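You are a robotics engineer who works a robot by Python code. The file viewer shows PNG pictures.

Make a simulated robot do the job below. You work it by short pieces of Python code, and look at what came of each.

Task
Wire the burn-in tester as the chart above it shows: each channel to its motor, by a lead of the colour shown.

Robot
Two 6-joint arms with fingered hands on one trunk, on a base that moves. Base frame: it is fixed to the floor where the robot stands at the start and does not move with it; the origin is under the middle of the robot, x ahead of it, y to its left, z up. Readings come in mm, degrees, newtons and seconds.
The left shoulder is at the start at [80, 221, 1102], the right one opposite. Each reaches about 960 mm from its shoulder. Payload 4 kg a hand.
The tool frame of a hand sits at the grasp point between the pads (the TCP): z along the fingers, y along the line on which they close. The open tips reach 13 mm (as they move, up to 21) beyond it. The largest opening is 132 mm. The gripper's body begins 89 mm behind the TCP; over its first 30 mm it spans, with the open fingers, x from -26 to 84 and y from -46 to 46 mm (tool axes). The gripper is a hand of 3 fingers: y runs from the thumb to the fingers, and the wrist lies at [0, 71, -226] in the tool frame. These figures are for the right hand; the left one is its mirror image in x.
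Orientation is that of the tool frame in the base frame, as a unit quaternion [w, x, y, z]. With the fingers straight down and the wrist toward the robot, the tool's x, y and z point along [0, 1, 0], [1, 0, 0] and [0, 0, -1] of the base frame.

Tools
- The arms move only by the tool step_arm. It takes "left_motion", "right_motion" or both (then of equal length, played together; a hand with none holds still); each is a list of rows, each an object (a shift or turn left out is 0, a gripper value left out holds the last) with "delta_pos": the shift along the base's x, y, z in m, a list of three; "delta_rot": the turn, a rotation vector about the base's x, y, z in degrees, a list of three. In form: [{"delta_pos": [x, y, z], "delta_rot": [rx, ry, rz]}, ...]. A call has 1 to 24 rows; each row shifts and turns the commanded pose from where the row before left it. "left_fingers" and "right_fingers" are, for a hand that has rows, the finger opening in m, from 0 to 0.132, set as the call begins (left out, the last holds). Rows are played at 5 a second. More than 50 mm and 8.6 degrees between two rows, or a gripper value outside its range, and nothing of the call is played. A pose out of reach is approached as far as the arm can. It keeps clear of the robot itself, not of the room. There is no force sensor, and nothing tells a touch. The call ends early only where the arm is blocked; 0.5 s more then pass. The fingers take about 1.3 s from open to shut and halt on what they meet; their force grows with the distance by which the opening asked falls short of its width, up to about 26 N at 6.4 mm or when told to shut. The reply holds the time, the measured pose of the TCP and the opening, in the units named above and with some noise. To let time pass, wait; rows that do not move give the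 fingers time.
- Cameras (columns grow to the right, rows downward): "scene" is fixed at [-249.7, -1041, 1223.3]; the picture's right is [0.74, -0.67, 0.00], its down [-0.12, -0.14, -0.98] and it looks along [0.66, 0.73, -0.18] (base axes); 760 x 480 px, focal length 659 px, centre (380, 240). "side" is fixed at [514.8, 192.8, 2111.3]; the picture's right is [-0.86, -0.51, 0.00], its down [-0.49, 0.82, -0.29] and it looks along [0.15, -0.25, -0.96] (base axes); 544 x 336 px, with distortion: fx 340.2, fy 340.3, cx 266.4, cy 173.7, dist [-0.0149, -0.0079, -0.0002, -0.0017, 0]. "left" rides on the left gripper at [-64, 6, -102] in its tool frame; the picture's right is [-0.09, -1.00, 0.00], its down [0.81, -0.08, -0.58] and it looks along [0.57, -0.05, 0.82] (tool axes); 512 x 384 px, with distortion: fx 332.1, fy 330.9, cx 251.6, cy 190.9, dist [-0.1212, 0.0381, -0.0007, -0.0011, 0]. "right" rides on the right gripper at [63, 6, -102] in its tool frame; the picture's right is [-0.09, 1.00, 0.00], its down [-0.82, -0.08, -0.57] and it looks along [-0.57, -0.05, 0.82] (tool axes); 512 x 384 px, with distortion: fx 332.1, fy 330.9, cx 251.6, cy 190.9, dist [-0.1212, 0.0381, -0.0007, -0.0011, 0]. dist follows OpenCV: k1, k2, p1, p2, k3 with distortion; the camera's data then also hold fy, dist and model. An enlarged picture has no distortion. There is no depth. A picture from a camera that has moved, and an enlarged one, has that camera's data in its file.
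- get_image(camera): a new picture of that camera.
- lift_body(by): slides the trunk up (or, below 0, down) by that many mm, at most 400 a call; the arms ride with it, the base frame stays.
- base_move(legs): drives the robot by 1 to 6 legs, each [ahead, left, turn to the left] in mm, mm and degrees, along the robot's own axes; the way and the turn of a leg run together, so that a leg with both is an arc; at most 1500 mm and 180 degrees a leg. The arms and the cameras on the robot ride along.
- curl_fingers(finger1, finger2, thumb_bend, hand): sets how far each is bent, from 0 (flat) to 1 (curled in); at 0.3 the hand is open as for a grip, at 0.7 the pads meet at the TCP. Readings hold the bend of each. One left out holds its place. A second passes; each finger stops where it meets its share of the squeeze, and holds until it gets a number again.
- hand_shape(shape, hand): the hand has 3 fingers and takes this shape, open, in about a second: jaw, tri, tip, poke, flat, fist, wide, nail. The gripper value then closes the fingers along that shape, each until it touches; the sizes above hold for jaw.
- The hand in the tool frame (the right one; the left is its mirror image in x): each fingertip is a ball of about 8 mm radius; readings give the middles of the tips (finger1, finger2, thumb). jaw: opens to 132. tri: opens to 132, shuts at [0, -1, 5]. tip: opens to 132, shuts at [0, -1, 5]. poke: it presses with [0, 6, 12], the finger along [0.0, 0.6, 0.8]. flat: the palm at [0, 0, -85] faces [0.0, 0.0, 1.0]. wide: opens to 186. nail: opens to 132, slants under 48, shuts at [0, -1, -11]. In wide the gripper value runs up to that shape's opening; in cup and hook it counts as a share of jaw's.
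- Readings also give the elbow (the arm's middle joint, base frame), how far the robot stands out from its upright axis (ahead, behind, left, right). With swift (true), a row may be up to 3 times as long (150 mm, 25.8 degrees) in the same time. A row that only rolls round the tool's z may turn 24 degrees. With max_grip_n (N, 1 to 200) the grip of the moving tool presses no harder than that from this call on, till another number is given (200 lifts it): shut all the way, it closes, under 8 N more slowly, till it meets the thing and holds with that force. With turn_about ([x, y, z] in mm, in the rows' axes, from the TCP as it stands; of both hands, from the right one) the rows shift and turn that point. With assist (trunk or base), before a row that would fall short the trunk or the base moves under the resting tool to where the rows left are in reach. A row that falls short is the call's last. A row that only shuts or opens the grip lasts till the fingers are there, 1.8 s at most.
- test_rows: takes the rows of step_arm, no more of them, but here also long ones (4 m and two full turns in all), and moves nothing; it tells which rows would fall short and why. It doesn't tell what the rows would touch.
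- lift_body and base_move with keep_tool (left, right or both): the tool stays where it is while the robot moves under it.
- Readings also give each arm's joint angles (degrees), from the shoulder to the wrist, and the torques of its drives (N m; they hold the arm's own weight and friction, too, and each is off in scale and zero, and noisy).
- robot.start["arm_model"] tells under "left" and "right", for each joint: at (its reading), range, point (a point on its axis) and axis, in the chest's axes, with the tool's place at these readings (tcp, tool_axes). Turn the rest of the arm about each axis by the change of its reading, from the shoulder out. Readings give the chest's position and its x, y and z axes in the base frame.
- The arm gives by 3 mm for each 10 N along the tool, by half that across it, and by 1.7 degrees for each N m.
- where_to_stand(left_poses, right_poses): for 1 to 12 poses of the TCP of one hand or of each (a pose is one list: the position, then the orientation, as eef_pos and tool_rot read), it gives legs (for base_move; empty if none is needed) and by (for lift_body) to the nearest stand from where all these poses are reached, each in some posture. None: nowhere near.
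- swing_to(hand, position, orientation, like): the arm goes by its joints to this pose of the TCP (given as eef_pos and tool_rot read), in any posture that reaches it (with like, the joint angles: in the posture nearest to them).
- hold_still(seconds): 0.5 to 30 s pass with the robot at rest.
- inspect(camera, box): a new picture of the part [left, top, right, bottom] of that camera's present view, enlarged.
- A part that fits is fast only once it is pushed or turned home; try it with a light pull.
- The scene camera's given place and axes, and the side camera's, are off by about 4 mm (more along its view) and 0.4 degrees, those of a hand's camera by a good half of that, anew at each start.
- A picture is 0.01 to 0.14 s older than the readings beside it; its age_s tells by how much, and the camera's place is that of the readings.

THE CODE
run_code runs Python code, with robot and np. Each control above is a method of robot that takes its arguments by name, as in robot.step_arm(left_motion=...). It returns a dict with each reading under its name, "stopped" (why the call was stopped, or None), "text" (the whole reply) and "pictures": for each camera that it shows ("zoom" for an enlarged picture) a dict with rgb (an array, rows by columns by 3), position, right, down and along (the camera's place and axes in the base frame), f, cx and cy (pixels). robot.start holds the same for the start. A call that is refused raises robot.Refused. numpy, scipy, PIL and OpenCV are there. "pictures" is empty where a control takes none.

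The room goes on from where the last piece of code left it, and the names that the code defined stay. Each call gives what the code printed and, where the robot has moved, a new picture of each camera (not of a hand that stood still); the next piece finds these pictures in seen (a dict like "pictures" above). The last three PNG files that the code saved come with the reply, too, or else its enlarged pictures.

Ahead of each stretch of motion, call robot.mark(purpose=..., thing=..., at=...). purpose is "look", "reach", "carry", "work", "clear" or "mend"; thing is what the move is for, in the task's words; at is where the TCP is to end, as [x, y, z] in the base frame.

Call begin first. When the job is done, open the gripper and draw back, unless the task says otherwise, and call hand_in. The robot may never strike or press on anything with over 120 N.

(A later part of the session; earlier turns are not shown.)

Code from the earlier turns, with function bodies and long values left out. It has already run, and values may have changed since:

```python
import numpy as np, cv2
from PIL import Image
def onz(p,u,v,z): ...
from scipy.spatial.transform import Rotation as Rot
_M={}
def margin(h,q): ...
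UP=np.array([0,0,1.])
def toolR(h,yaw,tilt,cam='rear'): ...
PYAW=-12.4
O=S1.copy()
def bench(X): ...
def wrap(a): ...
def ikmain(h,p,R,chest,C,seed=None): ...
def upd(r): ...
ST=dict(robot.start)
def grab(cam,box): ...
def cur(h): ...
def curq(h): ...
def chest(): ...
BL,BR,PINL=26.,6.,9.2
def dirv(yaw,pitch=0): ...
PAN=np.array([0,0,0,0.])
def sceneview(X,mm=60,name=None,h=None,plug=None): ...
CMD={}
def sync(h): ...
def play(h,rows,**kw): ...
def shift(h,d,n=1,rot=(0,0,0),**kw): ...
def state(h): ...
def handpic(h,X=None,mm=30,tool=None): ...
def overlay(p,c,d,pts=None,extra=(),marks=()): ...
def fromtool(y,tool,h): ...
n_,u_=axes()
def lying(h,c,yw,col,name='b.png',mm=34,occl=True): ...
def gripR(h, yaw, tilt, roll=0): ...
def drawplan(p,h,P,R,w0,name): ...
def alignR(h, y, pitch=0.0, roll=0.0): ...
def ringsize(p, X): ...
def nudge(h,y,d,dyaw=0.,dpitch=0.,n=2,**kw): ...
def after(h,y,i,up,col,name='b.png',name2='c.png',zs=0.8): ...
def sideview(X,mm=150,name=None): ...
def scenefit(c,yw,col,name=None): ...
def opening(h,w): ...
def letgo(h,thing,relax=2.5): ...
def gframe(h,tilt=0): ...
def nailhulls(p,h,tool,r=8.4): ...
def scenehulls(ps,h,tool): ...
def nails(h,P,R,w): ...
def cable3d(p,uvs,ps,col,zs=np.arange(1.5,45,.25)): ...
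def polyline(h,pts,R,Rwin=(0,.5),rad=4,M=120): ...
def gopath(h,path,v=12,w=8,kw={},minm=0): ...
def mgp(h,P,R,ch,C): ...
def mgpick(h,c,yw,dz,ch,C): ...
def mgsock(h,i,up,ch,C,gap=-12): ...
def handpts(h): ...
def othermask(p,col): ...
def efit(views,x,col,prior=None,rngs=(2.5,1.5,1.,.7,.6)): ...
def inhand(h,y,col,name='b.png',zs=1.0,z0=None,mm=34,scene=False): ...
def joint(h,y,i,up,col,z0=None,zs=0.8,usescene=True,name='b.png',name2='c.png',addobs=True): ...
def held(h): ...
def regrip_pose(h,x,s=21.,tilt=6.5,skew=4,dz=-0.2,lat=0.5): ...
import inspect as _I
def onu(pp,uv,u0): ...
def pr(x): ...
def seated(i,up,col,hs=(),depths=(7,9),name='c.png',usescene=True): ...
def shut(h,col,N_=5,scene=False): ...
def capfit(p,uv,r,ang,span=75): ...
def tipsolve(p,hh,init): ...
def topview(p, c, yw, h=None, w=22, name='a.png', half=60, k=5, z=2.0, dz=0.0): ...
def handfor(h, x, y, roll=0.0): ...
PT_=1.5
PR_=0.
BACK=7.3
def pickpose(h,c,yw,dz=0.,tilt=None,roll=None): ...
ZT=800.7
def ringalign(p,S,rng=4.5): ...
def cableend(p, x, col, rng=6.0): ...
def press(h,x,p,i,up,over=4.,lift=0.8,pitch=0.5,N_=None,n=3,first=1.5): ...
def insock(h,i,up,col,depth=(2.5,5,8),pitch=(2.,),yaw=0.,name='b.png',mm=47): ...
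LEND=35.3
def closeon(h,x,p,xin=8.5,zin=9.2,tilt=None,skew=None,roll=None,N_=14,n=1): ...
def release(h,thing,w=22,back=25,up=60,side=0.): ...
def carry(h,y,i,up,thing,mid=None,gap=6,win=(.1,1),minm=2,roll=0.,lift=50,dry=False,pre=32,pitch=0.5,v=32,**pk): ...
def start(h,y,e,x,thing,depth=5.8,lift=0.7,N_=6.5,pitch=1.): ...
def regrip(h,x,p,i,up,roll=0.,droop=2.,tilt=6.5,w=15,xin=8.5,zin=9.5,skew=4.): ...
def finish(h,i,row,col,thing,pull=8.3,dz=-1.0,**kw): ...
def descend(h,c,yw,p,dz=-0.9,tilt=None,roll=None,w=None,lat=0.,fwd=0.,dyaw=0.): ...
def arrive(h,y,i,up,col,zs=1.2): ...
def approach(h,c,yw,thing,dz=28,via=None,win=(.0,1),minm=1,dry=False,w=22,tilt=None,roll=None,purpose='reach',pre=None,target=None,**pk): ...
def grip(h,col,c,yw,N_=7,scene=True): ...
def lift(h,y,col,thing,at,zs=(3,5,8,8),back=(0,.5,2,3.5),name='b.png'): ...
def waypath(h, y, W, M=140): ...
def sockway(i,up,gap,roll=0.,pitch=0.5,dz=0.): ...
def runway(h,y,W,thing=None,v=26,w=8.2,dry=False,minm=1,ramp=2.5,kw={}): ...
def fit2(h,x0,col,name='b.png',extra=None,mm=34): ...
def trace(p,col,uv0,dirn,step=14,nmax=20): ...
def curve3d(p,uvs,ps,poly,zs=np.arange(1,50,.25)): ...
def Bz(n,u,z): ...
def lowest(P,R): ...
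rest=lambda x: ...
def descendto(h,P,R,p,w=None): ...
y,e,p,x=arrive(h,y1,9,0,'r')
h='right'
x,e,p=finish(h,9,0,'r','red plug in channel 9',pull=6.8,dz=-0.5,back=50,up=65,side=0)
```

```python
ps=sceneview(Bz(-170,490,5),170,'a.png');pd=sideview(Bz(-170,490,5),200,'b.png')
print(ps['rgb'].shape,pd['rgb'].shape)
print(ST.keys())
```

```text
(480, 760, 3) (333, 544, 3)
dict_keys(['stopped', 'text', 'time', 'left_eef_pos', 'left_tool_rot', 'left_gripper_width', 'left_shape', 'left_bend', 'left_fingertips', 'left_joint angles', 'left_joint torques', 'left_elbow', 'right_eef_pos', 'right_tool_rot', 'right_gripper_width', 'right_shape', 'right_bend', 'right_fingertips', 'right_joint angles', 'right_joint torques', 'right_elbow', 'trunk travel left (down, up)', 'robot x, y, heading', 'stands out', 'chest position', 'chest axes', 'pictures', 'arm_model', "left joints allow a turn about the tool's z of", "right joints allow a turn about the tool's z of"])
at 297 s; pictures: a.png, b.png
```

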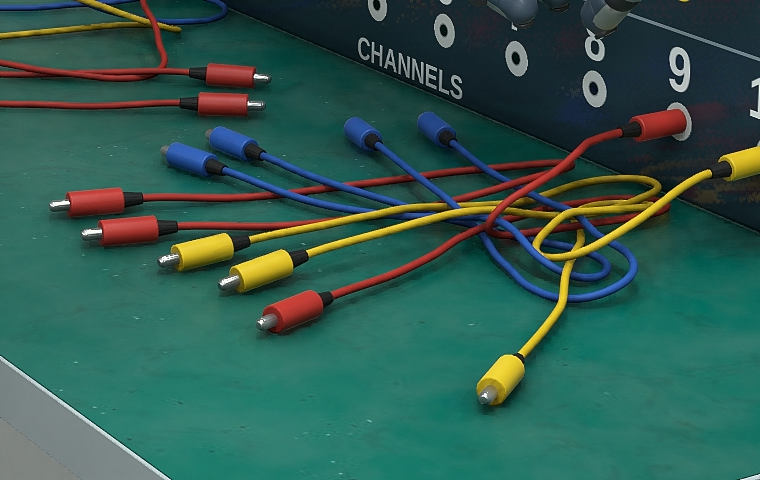

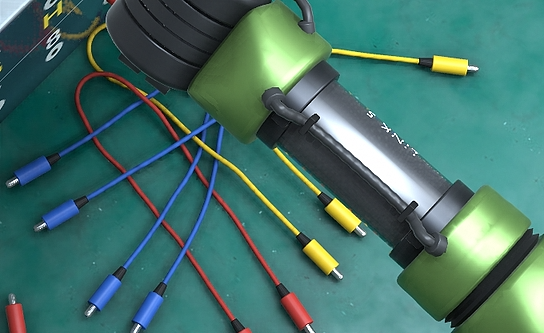

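```python
ps2=sceneview(Bz(-110,500,5),85,'a.png')
p=grab('right',[60,0,400,180]);Image.fromarray(p['rgb']).save('b.png')
for nm,uv,col in [('r7',(293,313),'r'),('y4',(262,271),'y'),('y3',(200,251),'y'),('r6',(130,231),'r'),('r5',(95,202),'r'),('y5',(500,378),'y'),('b4',(187,158),'b'),('b3',(229,143),'b'),('b5',(360,132),'b'),('b6',(435,127),'b')]:
    print(nm,bench(onz(ps,*uv,ZT+6)))
```

```text
r7 [-246.8  545.7    8.7]
y4 [-231.1  497.5    8.7]
y3 [-241.5  462.6    8.7]
r6 [-255.4  424.5    8.7]
r5 [-249.6  381.6    8.7]
y5 [-214.3  644.     8.7]
b4 [-177.9  346.5    8.7]
b3 [-147.1  336.3    8.7]
b5 [-79.4 353.8   8.7]
b6 [-41.2 365.8   8.7]
at 297 s; pictures: a.png, b.png
```

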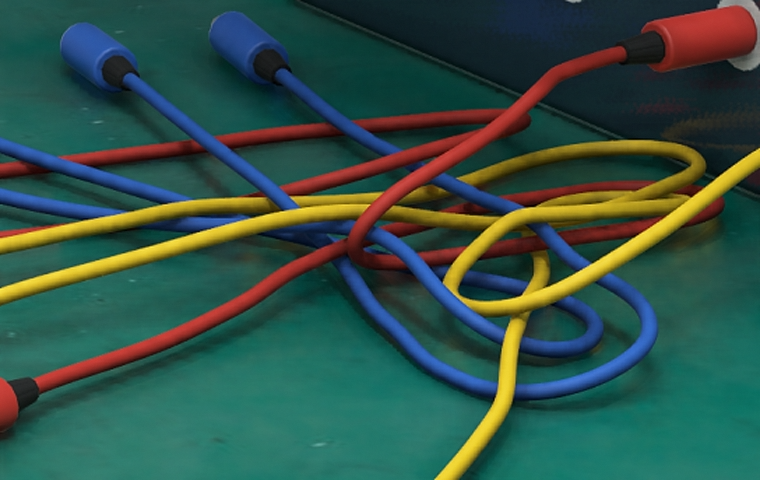

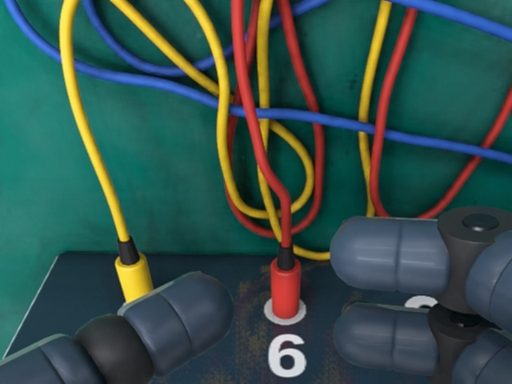

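```python
import linecache
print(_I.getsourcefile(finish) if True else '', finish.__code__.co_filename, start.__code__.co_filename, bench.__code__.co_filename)
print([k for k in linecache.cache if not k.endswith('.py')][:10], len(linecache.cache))
print(PT_,PR_,BACK,BL,BR,PINL,LEND,PAN)
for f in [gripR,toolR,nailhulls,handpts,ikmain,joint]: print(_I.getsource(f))
```

```text
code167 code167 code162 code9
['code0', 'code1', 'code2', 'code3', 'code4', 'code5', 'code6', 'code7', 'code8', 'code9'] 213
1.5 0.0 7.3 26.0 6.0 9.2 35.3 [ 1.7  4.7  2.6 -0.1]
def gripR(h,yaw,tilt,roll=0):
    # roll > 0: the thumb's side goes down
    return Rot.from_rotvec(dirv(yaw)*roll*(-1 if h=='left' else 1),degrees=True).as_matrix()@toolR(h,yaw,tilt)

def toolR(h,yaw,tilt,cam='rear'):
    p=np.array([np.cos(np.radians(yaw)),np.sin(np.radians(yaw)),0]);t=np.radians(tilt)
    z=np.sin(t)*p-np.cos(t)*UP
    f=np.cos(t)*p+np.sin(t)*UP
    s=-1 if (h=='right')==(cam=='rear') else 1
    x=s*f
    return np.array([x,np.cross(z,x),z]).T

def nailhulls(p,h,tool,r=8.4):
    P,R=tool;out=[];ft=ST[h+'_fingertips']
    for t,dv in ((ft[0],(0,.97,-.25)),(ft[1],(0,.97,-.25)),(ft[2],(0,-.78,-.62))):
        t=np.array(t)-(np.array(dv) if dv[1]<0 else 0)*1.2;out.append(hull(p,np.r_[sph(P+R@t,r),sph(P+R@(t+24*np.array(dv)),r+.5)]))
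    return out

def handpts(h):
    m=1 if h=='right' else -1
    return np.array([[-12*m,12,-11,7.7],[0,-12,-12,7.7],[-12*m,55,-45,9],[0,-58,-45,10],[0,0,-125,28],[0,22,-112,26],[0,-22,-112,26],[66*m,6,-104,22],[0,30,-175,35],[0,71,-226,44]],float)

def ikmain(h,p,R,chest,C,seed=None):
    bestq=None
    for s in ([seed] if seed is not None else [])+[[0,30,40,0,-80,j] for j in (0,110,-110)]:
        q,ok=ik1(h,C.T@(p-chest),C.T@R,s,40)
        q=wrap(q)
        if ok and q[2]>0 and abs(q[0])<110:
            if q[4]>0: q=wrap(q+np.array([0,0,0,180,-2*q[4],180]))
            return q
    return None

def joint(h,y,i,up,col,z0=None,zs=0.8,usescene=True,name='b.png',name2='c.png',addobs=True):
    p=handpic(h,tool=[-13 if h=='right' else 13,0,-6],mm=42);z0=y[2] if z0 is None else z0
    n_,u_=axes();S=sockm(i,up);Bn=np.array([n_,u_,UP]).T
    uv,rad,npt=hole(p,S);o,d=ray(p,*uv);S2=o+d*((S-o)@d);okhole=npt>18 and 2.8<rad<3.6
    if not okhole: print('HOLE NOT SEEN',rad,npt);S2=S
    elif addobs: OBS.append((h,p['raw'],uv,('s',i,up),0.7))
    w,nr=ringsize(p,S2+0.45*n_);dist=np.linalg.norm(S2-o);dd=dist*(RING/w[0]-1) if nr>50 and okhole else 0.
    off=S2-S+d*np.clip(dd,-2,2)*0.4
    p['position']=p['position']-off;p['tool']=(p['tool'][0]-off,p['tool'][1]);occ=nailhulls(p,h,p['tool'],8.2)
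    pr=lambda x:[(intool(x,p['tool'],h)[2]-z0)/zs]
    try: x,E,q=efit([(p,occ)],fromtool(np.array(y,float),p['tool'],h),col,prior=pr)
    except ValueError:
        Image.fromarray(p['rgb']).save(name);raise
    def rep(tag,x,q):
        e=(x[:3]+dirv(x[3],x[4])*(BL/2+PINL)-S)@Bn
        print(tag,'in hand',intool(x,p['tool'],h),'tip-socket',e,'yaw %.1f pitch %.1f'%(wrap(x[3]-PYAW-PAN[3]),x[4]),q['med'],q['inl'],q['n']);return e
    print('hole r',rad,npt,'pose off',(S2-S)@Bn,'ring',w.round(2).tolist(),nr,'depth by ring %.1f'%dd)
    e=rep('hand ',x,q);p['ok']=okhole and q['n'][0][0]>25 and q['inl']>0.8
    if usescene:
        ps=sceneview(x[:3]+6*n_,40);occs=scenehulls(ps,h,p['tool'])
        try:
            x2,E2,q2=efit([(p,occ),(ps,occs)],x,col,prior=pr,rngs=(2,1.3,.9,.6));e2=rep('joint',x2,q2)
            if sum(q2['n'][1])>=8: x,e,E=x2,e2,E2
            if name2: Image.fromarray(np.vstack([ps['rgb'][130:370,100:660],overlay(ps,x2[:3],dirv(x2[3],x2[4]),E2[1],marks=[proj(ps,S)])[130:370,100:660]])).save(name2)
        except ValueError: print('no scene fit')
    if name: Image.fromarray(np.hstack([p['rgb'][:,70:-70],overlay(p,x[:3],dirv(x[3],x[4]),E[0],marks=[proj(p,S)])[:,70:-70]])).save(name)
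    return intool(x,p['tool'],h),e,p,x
at 297 s; pictures: none, as the robot has not moved
```

```python
g={'r7':((-246.8,545.7),-160,'r'),'y4':((-231.1,497.5),-175,'y'),'y3':((-241.5,462.6),180,'y'),'r6':((-255.4,424.5),165,'r'),'r5':((-249.6,381.6),160,'r'),'y5':((-214.3,644),-135,'y'),'b4':((-177.9,346.5),105,'b'),'b3':((-147.1,336.3),95,'b'),'b5':((-79.4,353.8),72,'b'),'b6':((-41.2,365.8),68,'b')}
NOW={}
for k,(b,yw,col) in g.items():
    try: print(k,end=' ');NOW[k]=scenefit(Bz(*b,6),PYAW+yw,col)
    except Exception as ex: print('fail',ex)
ch,C=chest();print(ch)
h='right'
for dz in (0,25,50,75):
    c2=ch+UP*dz
    print(dz,[(k,mgpick(h,*NOW[k],0,c2,C),mgpick(h,*NOW[k],30,c2,C)) for k in ('r7','y4','y3','r6','r5','y5','b4','b3','b5')],[(i,up,mgsock(h,i,up,c2,C)) for i,up in ((10,1),(9,1),(8,1),(8,0),(7,0),(6,0),(5,0))])
```

```text
r7 scene: plug [-245.8  544.5    8.7] yaw -164.0 0.05 0.86 [[125, 49, 7]]
y4 scene: plug [-229.8  496.9    8.7] yaw -167.0 0.03 0.94 [[128, 26, 10]]
y3 scene: plug [-240.7  464.1    8.7] yaw -176.0 0.07 0.89 [[128, 44, 16]]
r6 scene: plug [-256.3  424.3    8.7] yaw 166.2 0.08 0.67 [[152, 40, 28]]
r5 scene: plug [-250.1  382.4    8.7] yaw 167.7 0.09 0.72 [[152, 50, 28]]
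y5 scene: plug [-215.1  645.6    8.7] yaw -144.6 0.07 0.99 [[117, 46, 0]]
b4 scene: plug [-177.   350.2    8.7] yaw 101.3 0.06 1.0 [[130, 13, 43]]
b3 scene: plug [-145.6  338.8    8.7] yaw 95.1 0.05 1.0 [[129, 12, 41]]
b5 scene: plug [-80.6 358.    8.7] yaw 74.5 0.13 0.87 [[97, 0, 38]]
b6 scene: plug [-43.3 370.1   8.7] yaw 73.5 0.07 1.0 [[108, 0, 39]]
[ 218.4  115.1 1496.5]
0 [('r7', 7, 2), ('y4', 12, 7), ('y3', 18, 14), ('r6', 32, 28), ('r5', 36, 32), ('y5', 2, -3), ('b4', -5, -6), ('b3', 2, 1), ('b5', 31, 28)] [(10, 1, 33), (9, 1, 28), (8, 1, 24), (8, 0, 38), (7, 0, 35), (6, 0, 34), (5, 0, -99)]
25 [('r7', 11, 6), ('y4', 16, 11), ('y3', 22, 17), ('r6', 35, 31), ('r5', 39, 36), ('y5', 8, 1), ('b4', -5, -5), ('b3', 3, 2), ('b5', 34, 30)] [(10, 1, 36), (9, 1, 32), (8, 1, 27), (8, 0, 38), (7, 0, 32), (6, 0, 10), (5, 0, -99)]
50 [('r7', 15, 10), ('y4', 20, 15), ('y3', 26, 21), ('r6', 39, 35), ('r5', 43, 39), ('y5', 16, 7), ('b4', -4, -5), ('b3', 4, 3), ('b5', 38, 33)] [(10, 1, 40), (9, 1, 35), (8, 1, 31), (8, 0, 23), (7, 0, -99), (6, 0, -99), (5, 0, -99)]
75 [('r7', 20, 14), ('y4', 24, 19), ('y3', 30, 25), ('r6', 42, 38), ('r5', 46, 42), ('y5', -99, 14), ('b4', -4, -4), ('b3', 5, 4), ('b5', 44, 37)] [(10, 1, 43), (9, 1, 39), (8, 1, 35), (8, 0, -99), (7, 0, -99), (6, 0, -99), (5, 0, -99)]
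at 297 s; pictures: 846_zoom.png, 847_zoom.png, 848_zoom.png
```

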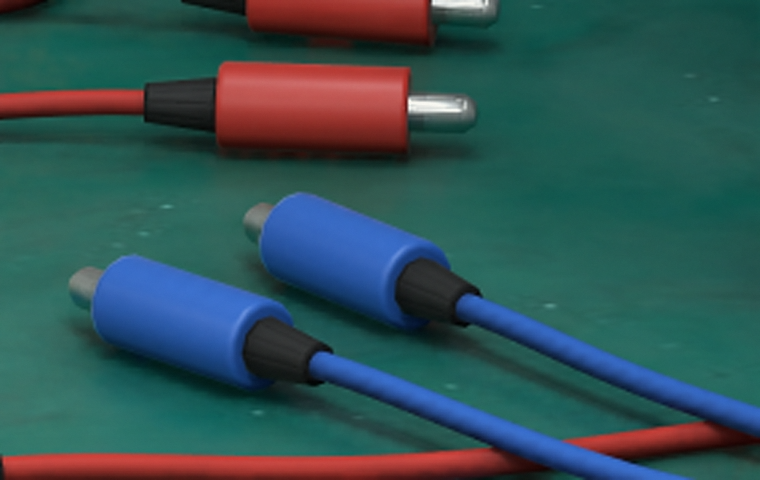

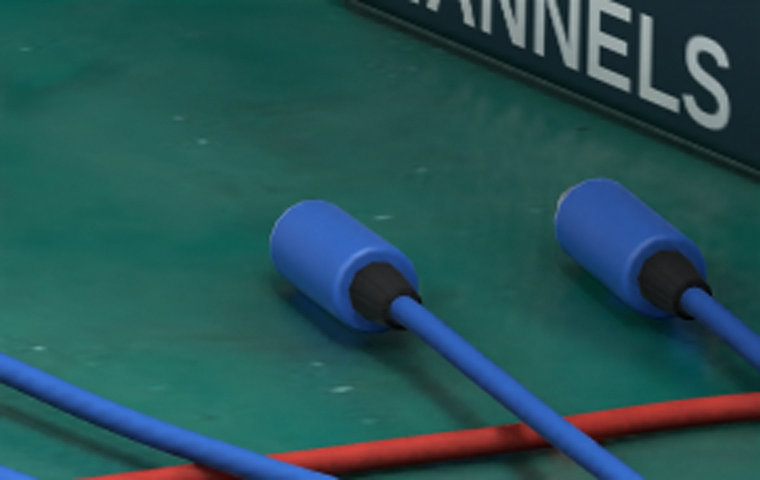

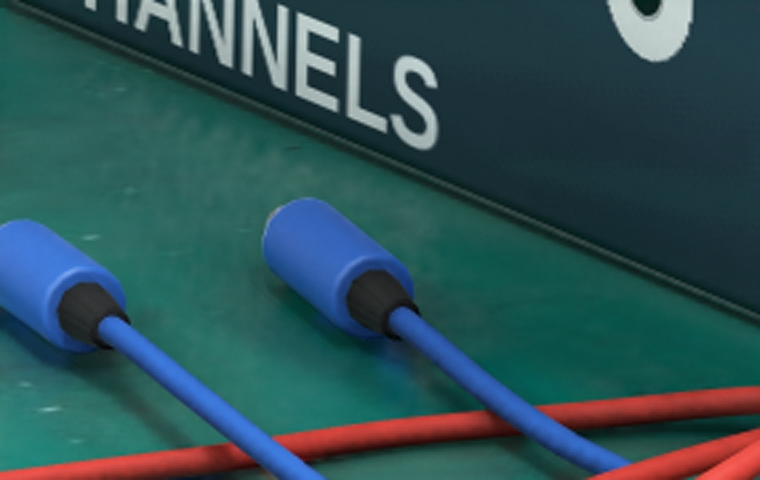

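```python
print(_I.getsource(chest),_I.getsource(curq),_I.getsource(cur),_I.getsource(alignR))
h='right';ch,C=chest();c2=ch+UP*25
YD=np.array([8.5,-0.4,9.8,-5,-6.])
def mgway(h,y,W,ch,C):
    out=[]
    for a in W:
        P,R=handfor(h,np.r_[Bz(*a[:3]),a[3]+PYAW,a[4]],y,a[5]);q=ikmain(h,P,R,ch,C)
        out.append(None if q is None else (int(margin(h,q)),int(q[4]),int(q[5])))
    return out
W=[[-230,497,18,-167,0,0],[-270,508,32,-166,-4,0],[-315,535,55,-150,-6,0],[-290,570,100,-115,-4,0],[-200,585,138,-65,0,0],[-115,570,146,-15,0,0],sockway(10,1,6)]
print(mgway(h,YD,W,c2,C));print(mgway(h,YD,W,c2+UP*20,C))
print(_M[h]['lo'],_M[h]['hi'],curq(h))
```

```text
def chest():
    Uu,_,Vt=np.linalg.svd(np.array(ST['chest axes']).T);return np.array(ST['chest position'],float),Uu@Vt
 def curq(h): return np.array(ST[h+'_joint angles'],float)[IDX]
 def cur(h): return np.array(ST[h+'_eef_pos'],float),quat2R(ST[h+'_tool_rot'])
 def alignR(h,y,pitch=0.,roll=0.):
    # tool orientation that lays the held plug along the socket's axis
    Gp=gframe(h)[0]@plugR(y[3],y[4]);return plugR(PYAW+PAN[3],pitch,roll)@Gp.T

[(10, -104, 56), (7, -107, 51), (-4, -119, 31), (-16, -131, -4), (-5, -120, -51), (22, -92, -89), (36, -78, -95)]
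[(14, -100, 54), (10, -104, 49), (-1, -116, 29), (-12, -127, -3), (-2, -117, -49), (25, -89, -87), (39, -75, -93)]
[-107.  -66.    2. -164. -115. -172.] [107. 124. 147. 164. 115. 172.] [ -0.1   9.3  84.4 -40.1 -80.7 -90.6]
at 297 s; pictures: none, as the robot has not moved
```

```python
W=[[-230,497,18,-167,0,0],[-270,508,32,-166,-4,4],[-312,535,55,-152,-8,18],[-285,570,100,-115,-6,32],[-200,585,138,-65,0,25],[-115,570,146,-15,0,5],sockway(10,1,6)]
print(mgway(h,YD,W,c2,C))
W=[[-230,497,18,-167,0,0],[-270,508,32,-166,-4,4],[-305,530,55,-158,-8,12],[-270,560,100,-130,-10,28],[-195,578,138,-75,-4,26],[-115,570,146,-20,0,6],sockway(10,1,6)]
print(mgway(h,YD,W,c2,C))
approach(h,*NOW['r7'],'x',dry=True,minm=-99)
```

```text
[(10, -104, 56), (9, -105, 52), (12, -102, 38), (16, -98, 0), (11, -103, -51), (23, -91, -90), (36, -78, -95)]
[(10, -104, 56), (9, -105, 52), (9, -105, 42), (11, -103, 17), (6, -108, -41), (20, -94, -86), (36, -78, -95)]
margins [ 80.1  55.4  43.6 128.1   2.9  90.9] |J6|min 80.0 elbow z 1120.0 hand low 64 panel 51 q end [  26.9    2.    82.4   29.4 -112.1   52.1]
[[-67.0, 504.0, 94.0], [-98.0, 510.0, 95.0], [-128.0, 517.0, 92.0], [-156.0, 524.0, 88.0], [-181.0, 531.0, 80.0], [-204.0, 536.0, 70.0], [-222.0, 541.0, 58.0], [-234.0, 543.0, 44.0], [-239.0, 543.0, 29.0]] 24
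at 297 s; pictures: none, as the robot has not moved
```

```python
c,yw=NOW['r7'];thing='red lead of channel 9, plug for motor K'
robot.mark(purpose='reach',thing=thing,at=pickpose(h,c,yw)[0].round().tolist())
upd(robot.lift_body(by=28));sync('left');sync('right');print(chest()[0])
P,R=pickpose(h,c,yw,28);X0=CMD[h][0]
approach(h,c,yw,thing,via=[X0*.5+P*.5+UP*22,P+UP*45],w=21)
c,yw,p=lying(h,c,yw,'r',name='b.png');topview(p['full'],c,yw,h,21,'a.png',k=4)
cs,yws,_=lying(h,*NOW['y4'],'y',name='c.png')
```

```text
[ 220.4  113.3 1523.5]
margins [ 80.1  56.8  49.2 128.1   7.   90.7] |J6|min 81.0 elbow z 1147.0 hand low 64 panel 50 q end [  26.9    2.7   77.    28.6 -108.    49.6]
t 302.8 tcp [-238.3  543.8   26.5] meas-cmd [0.4 0.9 0.6] [-0.2  0.2  0.2] w 21.9 tips [[12.4, 18.7, -10.3], [-11.4, 18.3, -11.5], [0.0, -20.5, -12.0]] tq [ 1.9  9.1  7.2  0.6 -0.5  0. ]
plug [-243.8  542.5    8.6] yaw -164.1 {'med': 0.07, 'inl': 0.97, 'n': [[144, 23, 49]], 'sd': [0.11, 0.03, 0.14, 0.21, 0.35]}
plug [-232.4  498.9    8.7] yaw -177.3 {'med': 0.1, 'inl': 0.92, 'n': [[151, 11, 45]], 'sd': [0.12, 0.07, 0.14, 0.23, 0.49]}
at 303 s; pictures: scene, right, left, side, b.png, a.png, c.png
```

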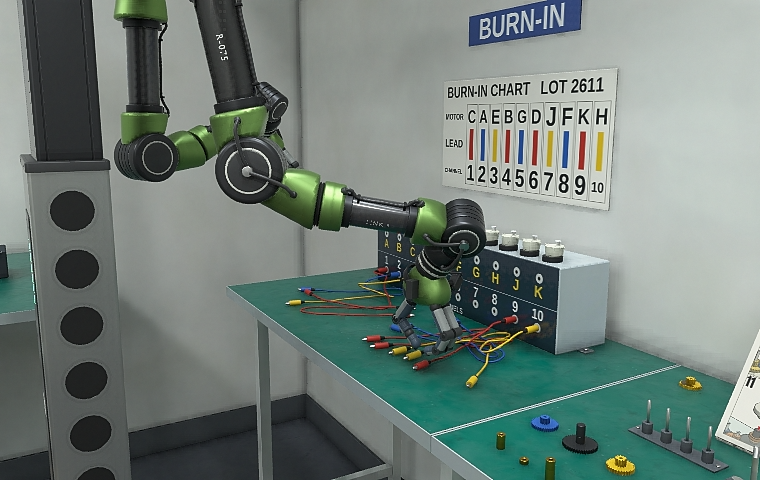

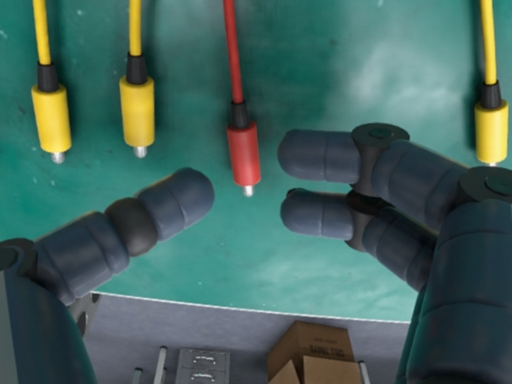

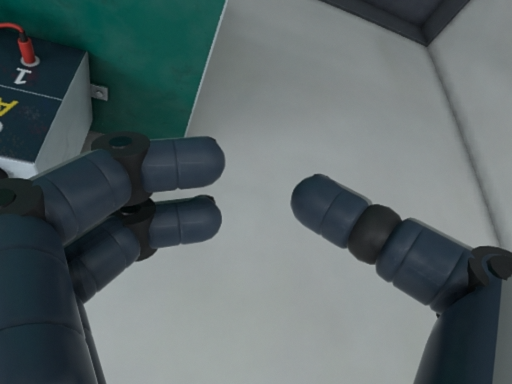

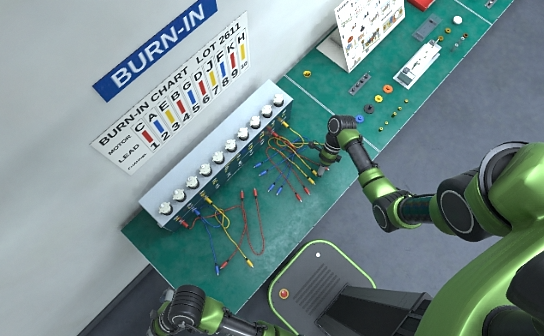

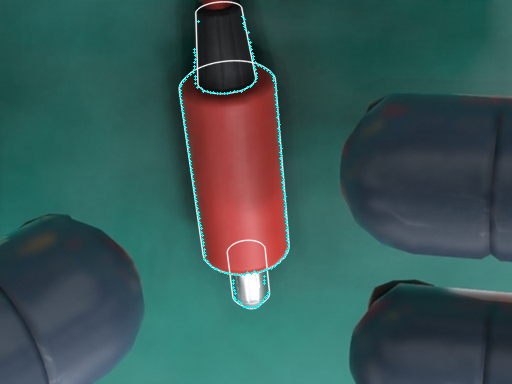

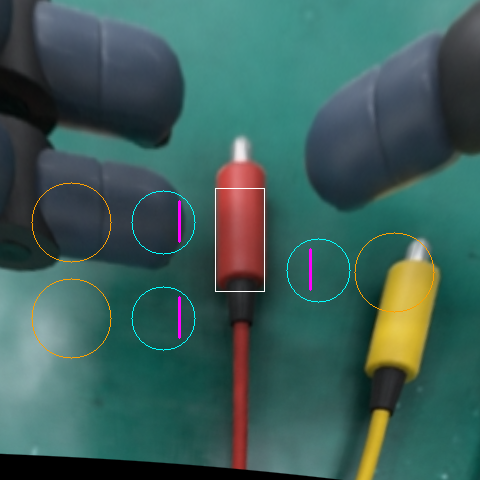

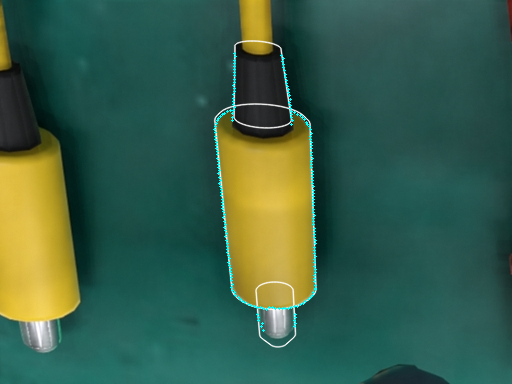

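```python
def rest(x,col,h=None,name=None,usescene=True,mm=34):
    # a plug that rests on the bench, with free pitch
    views=[];ph=None
    if h: ph=handpic(h,X=x[:3],mm=mm);views.append((ph,nailhulls(ph,h,ph['tool'])))
    if usescene:
        ps=sceneview(x[:3],40);views.append((ps,scenehulls(ps,h,ph['tool']) if h else []))
    out=[]
    for p_,occ in views:
        pr=lambda x:[(x[2]-ZT-(6*np.cos(np.radians(x[4]))+12.3*abs(np.sin(np.radians(x[4])))))/0.12]
        best=None
        for pt in (0,-5,-11):
            x0=np.array(x,float);x0[4]=pt;x0[2]=ZT+6+12.3*abs(np.sin(np.radians(pt)))
            o=p_['position'];x0[:2]=(o+(x[:3]-o)*(x0[2]-o[2])/(x[2]-o[2]))[:2]
            try: xx,E,q=efit([(p_,occ)],x0,col,prior=pr,rngs=(2.5,1.5,1,.6))
            except ValueError: continue
            sc=sum(q['n'][0])*q['inl']
            if best is None or sc>best[0]: best=(sc,xx,E,q)
        if best is None: print('no fit');continue
        _,xx,E,q=best;print(bench(xx[:3])-UP*(ZT-O[2]),'yaw %.1f pitch %.1f'%(wrap(xx[3]-PYAW),xx[4]),q['med'],q['inl'],q['n'],q['sd']);out.append((xx,p_,E))
    if name: Image.fromarray(np.hstack([(lambda im:im[(im.shape[0]-384)//2:(im.shape[0]+384)//2,(im.shape[1]-400)//2:(im.shape[1]+400)//2])(overlay(p_,xx[:3],dirv(xx[3],xx[4]),E[0])) for xx,p_,E in out])).save(name)
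    return out[0][0],ph
xs,_=rest(np.r_[cs,yws,0],'y',h,'a.png')
xr,_=rest(np.r_[c,yw,0],'r',h,'b.png')
x3,_=rest(np.r_[NOW['y3'][0],NOW['y3'][1],0],'y',h,'c.png')
```

```text
[-231.9  499.3    7.7] yaw -179.5 pitch -8.0 0.04 0.97 [[146, 23, 61]] [0.09, 0.07, 0.16, 0.21, 0.5]
[-233.3  500.7    7.5] yaw -179.3 pitch -7.3 0.05 1.0 [[149, 51, 20]] [0.26, 0.26, 0.13, 0.6, 0.34]
[-243.6  542.5    6.2] yaw -164.2 pitch -1.1 0.07 0.96 [[142, 25, 46]] [0.12, 0.03, 0.18, 0.21, 0.57]
[-245.9  544.6    6.1] yaw -163.8 pitch 0.3 0.06 0.88 [[124, 47, 6]] [0.29, 0.27, 0.14, 0.38, 0.29]
[-241.   464.8    6.9] yaw 176.6 pitch -4.1 0.05 0.99 [[151, 27, 55]] [0.09, 0.11, 0.16, 0.29, 0.47]
[-242.3  466.1    6.8] yaw 177.1 pitch -3.7 0.07 0.96 [[143, 39, 22]] [0.27, 0.28, 0.14, 0.72, 0.36]
at 303 s; pictures: a.png, b.png, c.png
```

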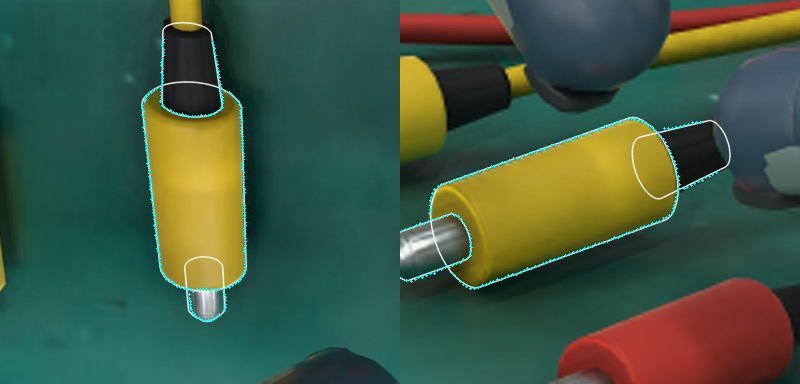

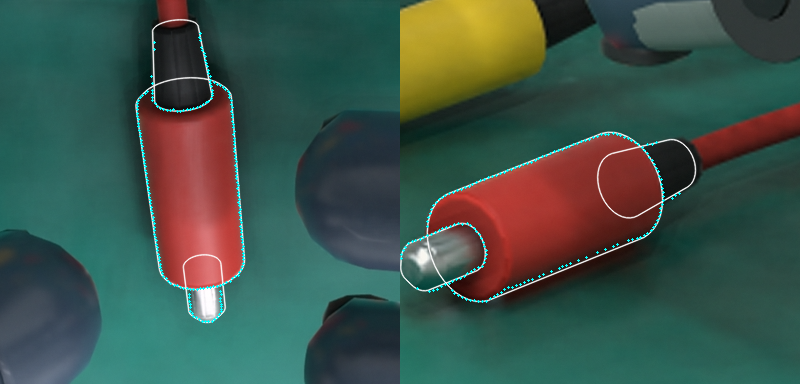

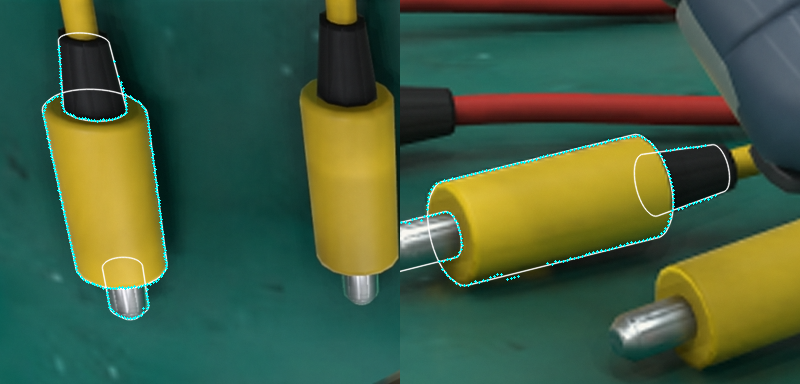

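```python
descend(h,c,yw,p,fwd=-0.7)
y,x,p=grip(h,'r',c,yw,N_=7)
```

```text
margins [ 80.6  69.1  67.5 135.5   7.4 122.4] |J6|min 103.0 elbow z 1151.0 hand low 35 panel 146 q end [  26.2    4.7   69.5   28.2 -102.8   47.6]
t 304.1 tcp [-238.1  539.6   -1.9] meas-cmd [-2.1 -1.1  1.1] [ 0.4  0.  -0.2] w 21.9 tips [[12.4, 18.7, -10.3], [-11.4, 18.3, -11.5], [0.0, -20.5, -12.0]] tq [ 1.3  9.3  6.9  0.4 -0.3 -0.1]
plug [-244.8  543.     8.7] yaw -164.0 {'med': 0.06, 'inl': 0.97, 'n': [[137, 18, 35]], 'sd': [0.14, 0.03, 0.14, 0.21, 0.32]}
before [ 8.1  1.   7.   0.2 -1.5]
t 305.7 tcp [-236.5  540.6   -2. ] meas-cmd [-0.5 -0.1  1. ] [ 0.4 -0.1 -0.3] w 6.4 tips [[12.3, 9.8, -10.6], [-12.1, 10.9, -11.2], [0.2, -12.1, -13.1]] tq [ 1.2  9.6  7.   0.6 -0.5  0. ]
in hand [ 6.8 -0.9  8.3 -4.2 -1.1] {'med': 0.06, 'inl': 0.97, 'n': [[61, 16, 20]], 'sd': [0.48, 0.07, 0.57, 0.33, 0.68]} world [-243.3  540.2    6.3] pitch 0.4
at 306 s; pictures: scene, right, side, c.png, a.png
```

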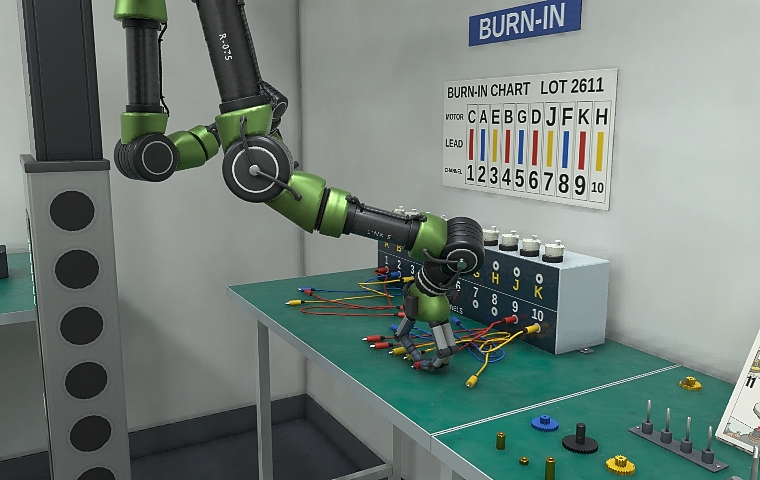

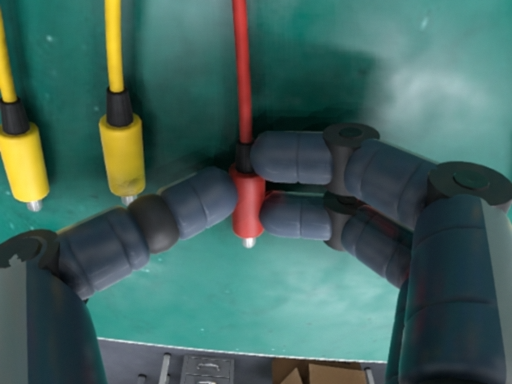

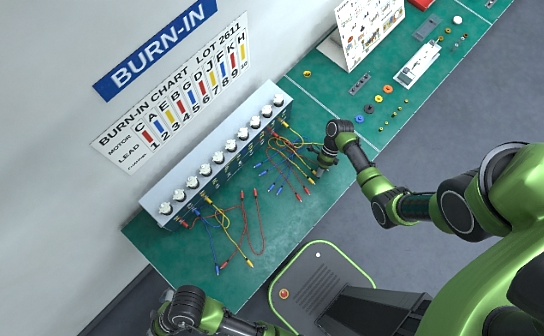

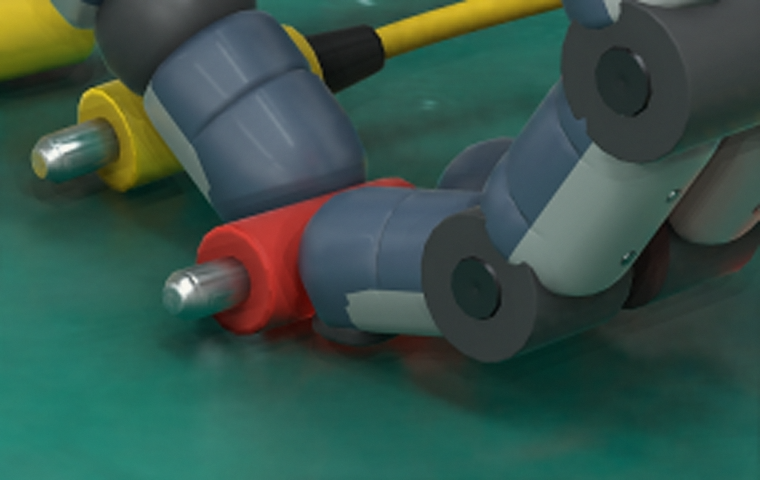

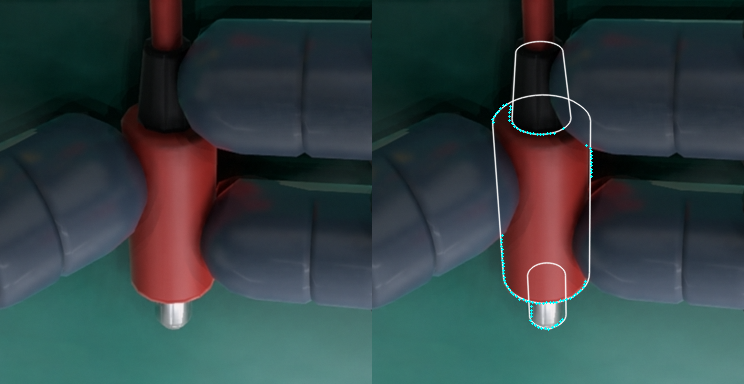

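```python
sync(h);CMD[h]=(CMD[h][0]-UP*0.8,CMD[h][1])
bs=bench(xs[:3])
W=[[-243,540,13,-168.5,0.5,0],[-241.5,535,22,-170,0.5,1],[-237,519,26,-175,0,2],[bs[0]-1,bs[1],24.5,-179.3,0,3]]
runway(h,y,W,thing=thing,v=11,ramp=1.5)
y,x,p=inhand(h,y,'r',name='a.png',z0=8.3);sceneview(x[:3]-6*UP,36,'b.png');
```

```text
margins [ 80.8  65.6  67.7 131.2  10.7 107.6] |J6|min 96.0 elbow z 1148.0 hand low 35 panel 136 q end [ 19.7  -0.4  79.3  32.8 -96.4  64.4]
t 308.2 tcp [-224.4  499.8   18.4] meas-cmd [ 1.9 -0.3  2.3] [-0.4 -0.2  0. ] w 6.3 tips [[12.3, 9.8, -10.6], [-12.1, 10.9, -11.2], [0.2, -12.1, -13.1]] tq [ 2.   7.6  7.2  0.5 -0.2 -0.1]
held True
in hand [ 7.4 -1.2  7.2 -3.1 -0.6] {'med': 0.07, 'inl': 0.98, 'n': [[61, 21, 20]], 'sd': [0.58, 0.1, 0.69, 0.32, 0.7]} world [-231.7  498.7   24.3] pitch 0.3
at 308 s; pictures: scene, right, side, a.png, b.png
```

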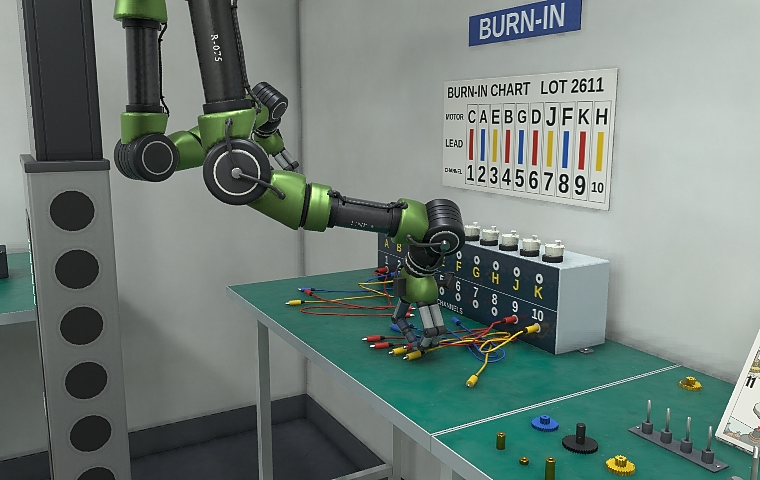

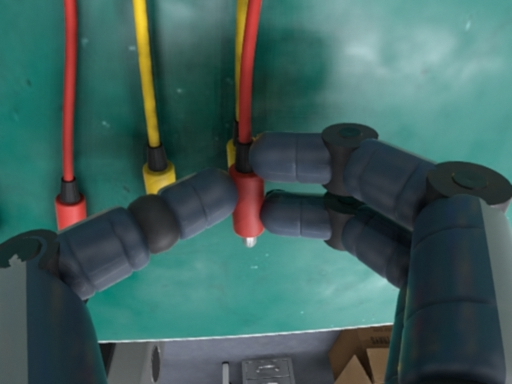

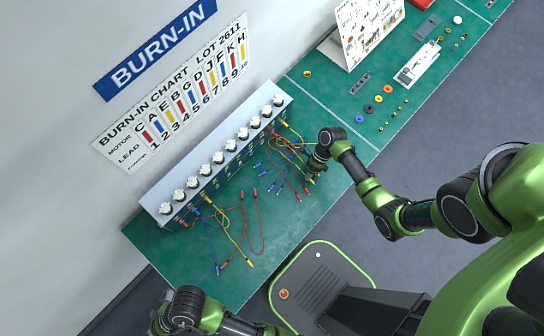

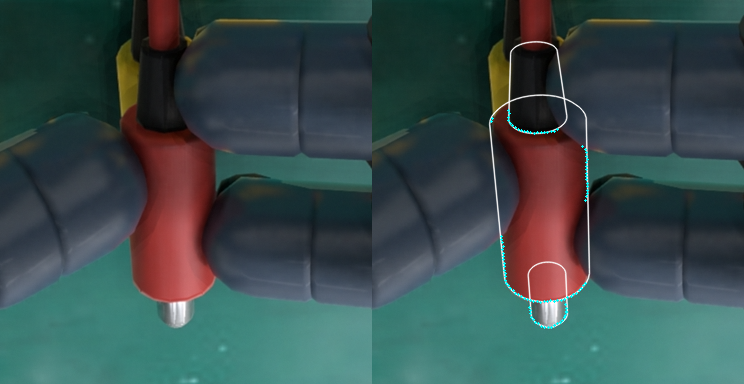

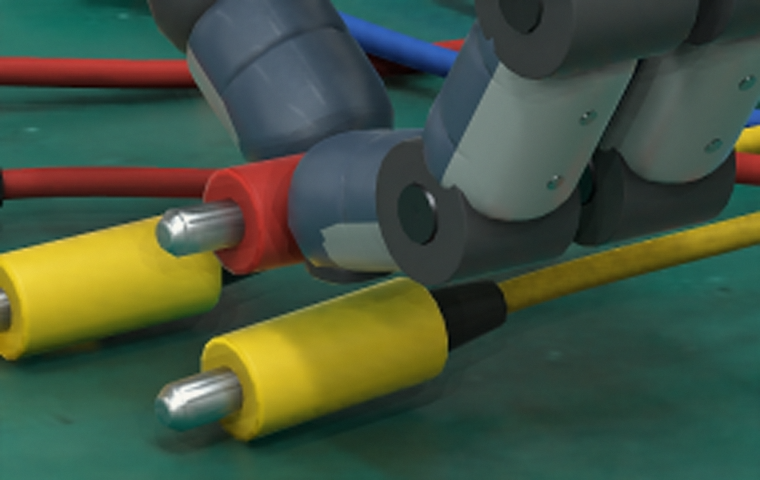

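```python
def dab(h,y,x,down,tilt=4.5,N_=5,d=(0,0,0)):
    P,R=CMD[h];t=R@gframe(h)[0]@np.array(y[:3]);ax=np.cross(dirv(x[3]),UP)
    Q=Rot.from_rotvec(ax*tilt,degrees=True);D=t-Q.apply(t)+d[0]*n_+d[1]*u_
    rows=[{'delta_pos':list((D*a-UP*down*b)/1000),'delta_rot':list(ax*tilt*a)} for a,b in ((.2,.42),(.5,.36),(.3,.22))]
    play(h,rows,max_grip_n=N_);state(h)
dab(h,y,x,10.7,d=(-1,0.3,0))
xx,ph=fit2(h,fromtool(np.array([7.5,-1,9.6,-4,-5]),cur(h),h),'r',name='a.png');sceneview(xx[:3]-6*UP,36,'b.png');
```

```text
t 309.3 tcp [-228.4  500.1    8.5] meas-cmd [-0.6 -0.3  3.7] [-0.3 -0.1  0.1] w 6.9 tips [[12.1, 9.3, -13.1], [-12.1, 10.9, -11.2], [0.2, -12.1, -13.1]] tq [ 1.1  7.2  5.6  0.2 -0.2 -0. ]
plug [-233.5  498.5   16.8] yaw -177.4 pitch 0.1 {'med': 0.05, 'inl': 1.0, 'n': [[53, 18, 19], [3, 40, 0]], 'sd': [0.09, 0.06, 0.12, 0.31, 0.45]} in hand [ 7.  -1.3  8.1 -2.9 -5.4]
at 309 s; pictures: scene, right, side, a.png, b.png
```

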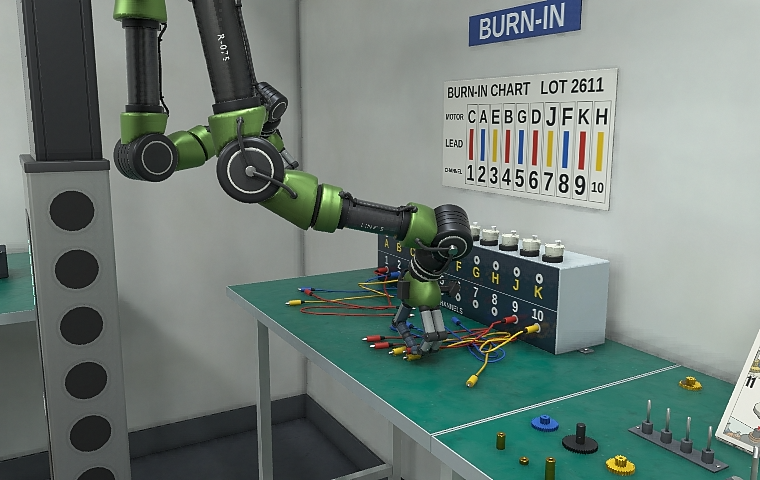

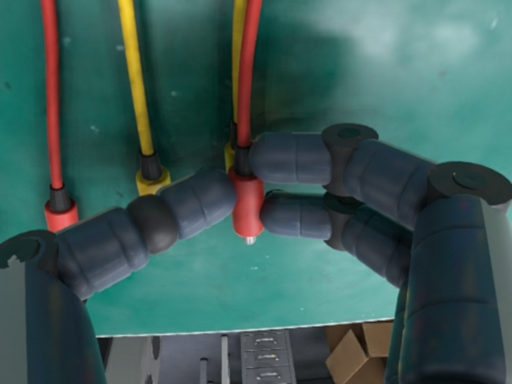

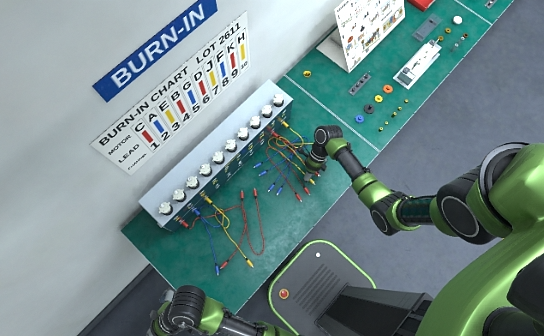

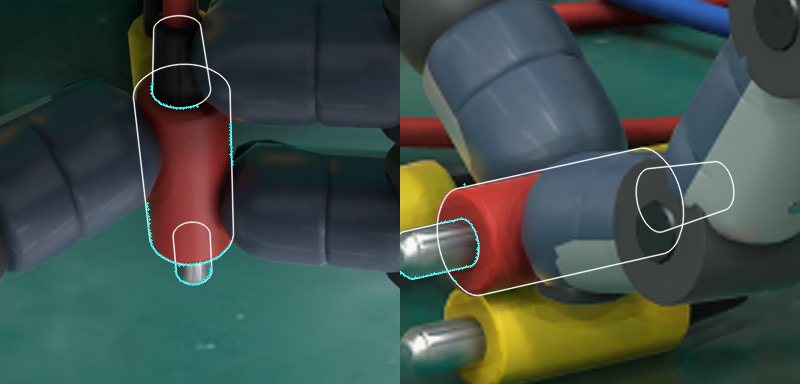

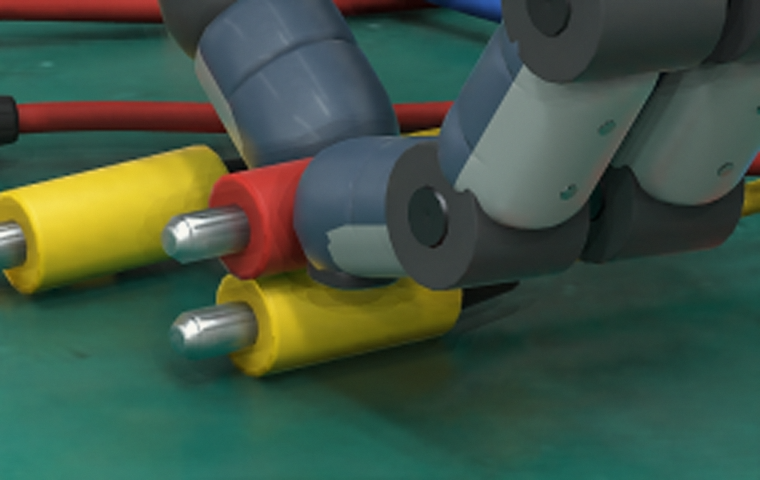

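```python
play(h,[{'delta_pos':[0,0,0]}],max_grip_n=1.5);state(h)
xx,ph=fit2(h,fromtool(np.array([7.2,-1,9.6,-3,-5]),cur(h),h),'r',name='a.png');sceneview(xx[:3]-6*UP,36,'b.png');
```

```text
t 309.6 tcp [-228.3  500.2    8.5] meas-cmd [-0.5 -0.2  3.7] [-0.3 -0.1  0.1] w 7.0 tips [[12.1, 9.3, -13.1], [-12.1, 10.9, -11.2], [0.2, -12.1, -13.1]] tq [ 1.5  6.8  6.2  0.2 -0.1 -0.1]
plug [-233.4  498.6   16.8] yaw -177.4 pitch 0.1 {'med': 0.05, 'inl': 1.0, 'n': [[53, 17, 22], [2, 36, 0]], 'sd': [0.09, 0.06, 0.12, 0.3, 0.43]} in hand [ 7.  -1.2  8.2 -2.9 -5.5]
at 310 s; pictures: scene, side, a.png, b.png
```

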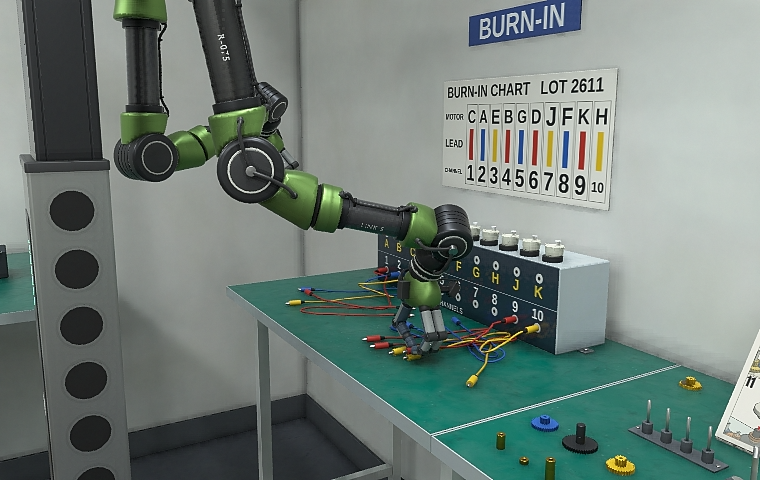

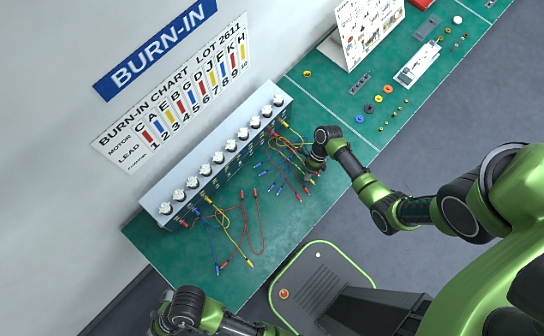

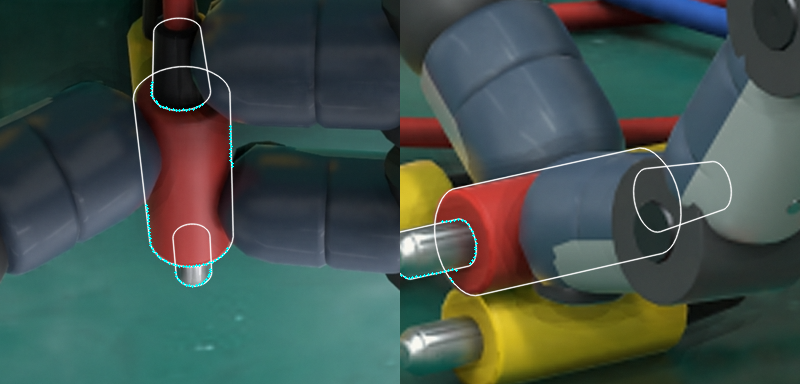

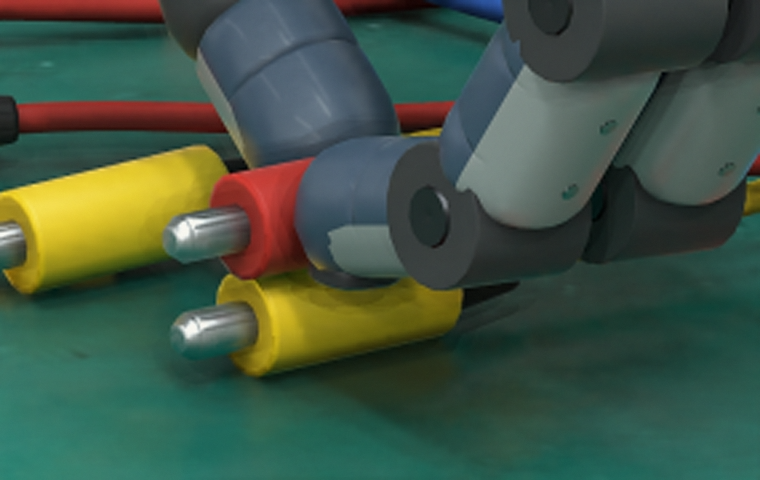

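```python
shift(h,-3.0*UP,2);state(h)
xx,ph=fit2(h,fromtool(np.array([7.2,-1,9.6,-3,-5]),cur(h),h),'r',name='a.png');sceneview(xx[:3]-6*UP,36,'b.png');
```

```text
t 310.6 tcp [-227.7  500.2    2.5] meas-cmd [ 0.1 -0.3  0.7] [-0.3  0.   0.1] w 6.6 tips [[11.7, 11.1, -11.5], [-12.1, 10.9, -11.2], [-0.2, -11.7, -12.3]] tq [ 1.5  8.9  7.3  0.5 -0.3 -0.1]
plug [-232.6  498.7   17.7] yaw 174.4 pitch -20.8 {'med': 0.16, 'inl': 0.77, 'n': [[18, 0, 12], [18, 7, 10]], 'sd': [0.16, 0.08, 0.14, 0.44, 0.56]} in hand [  7.3  -0.2  15.5 -12.7 -25.8]
at 311 s; pictures: scene, right, side, a.png, b.png
```

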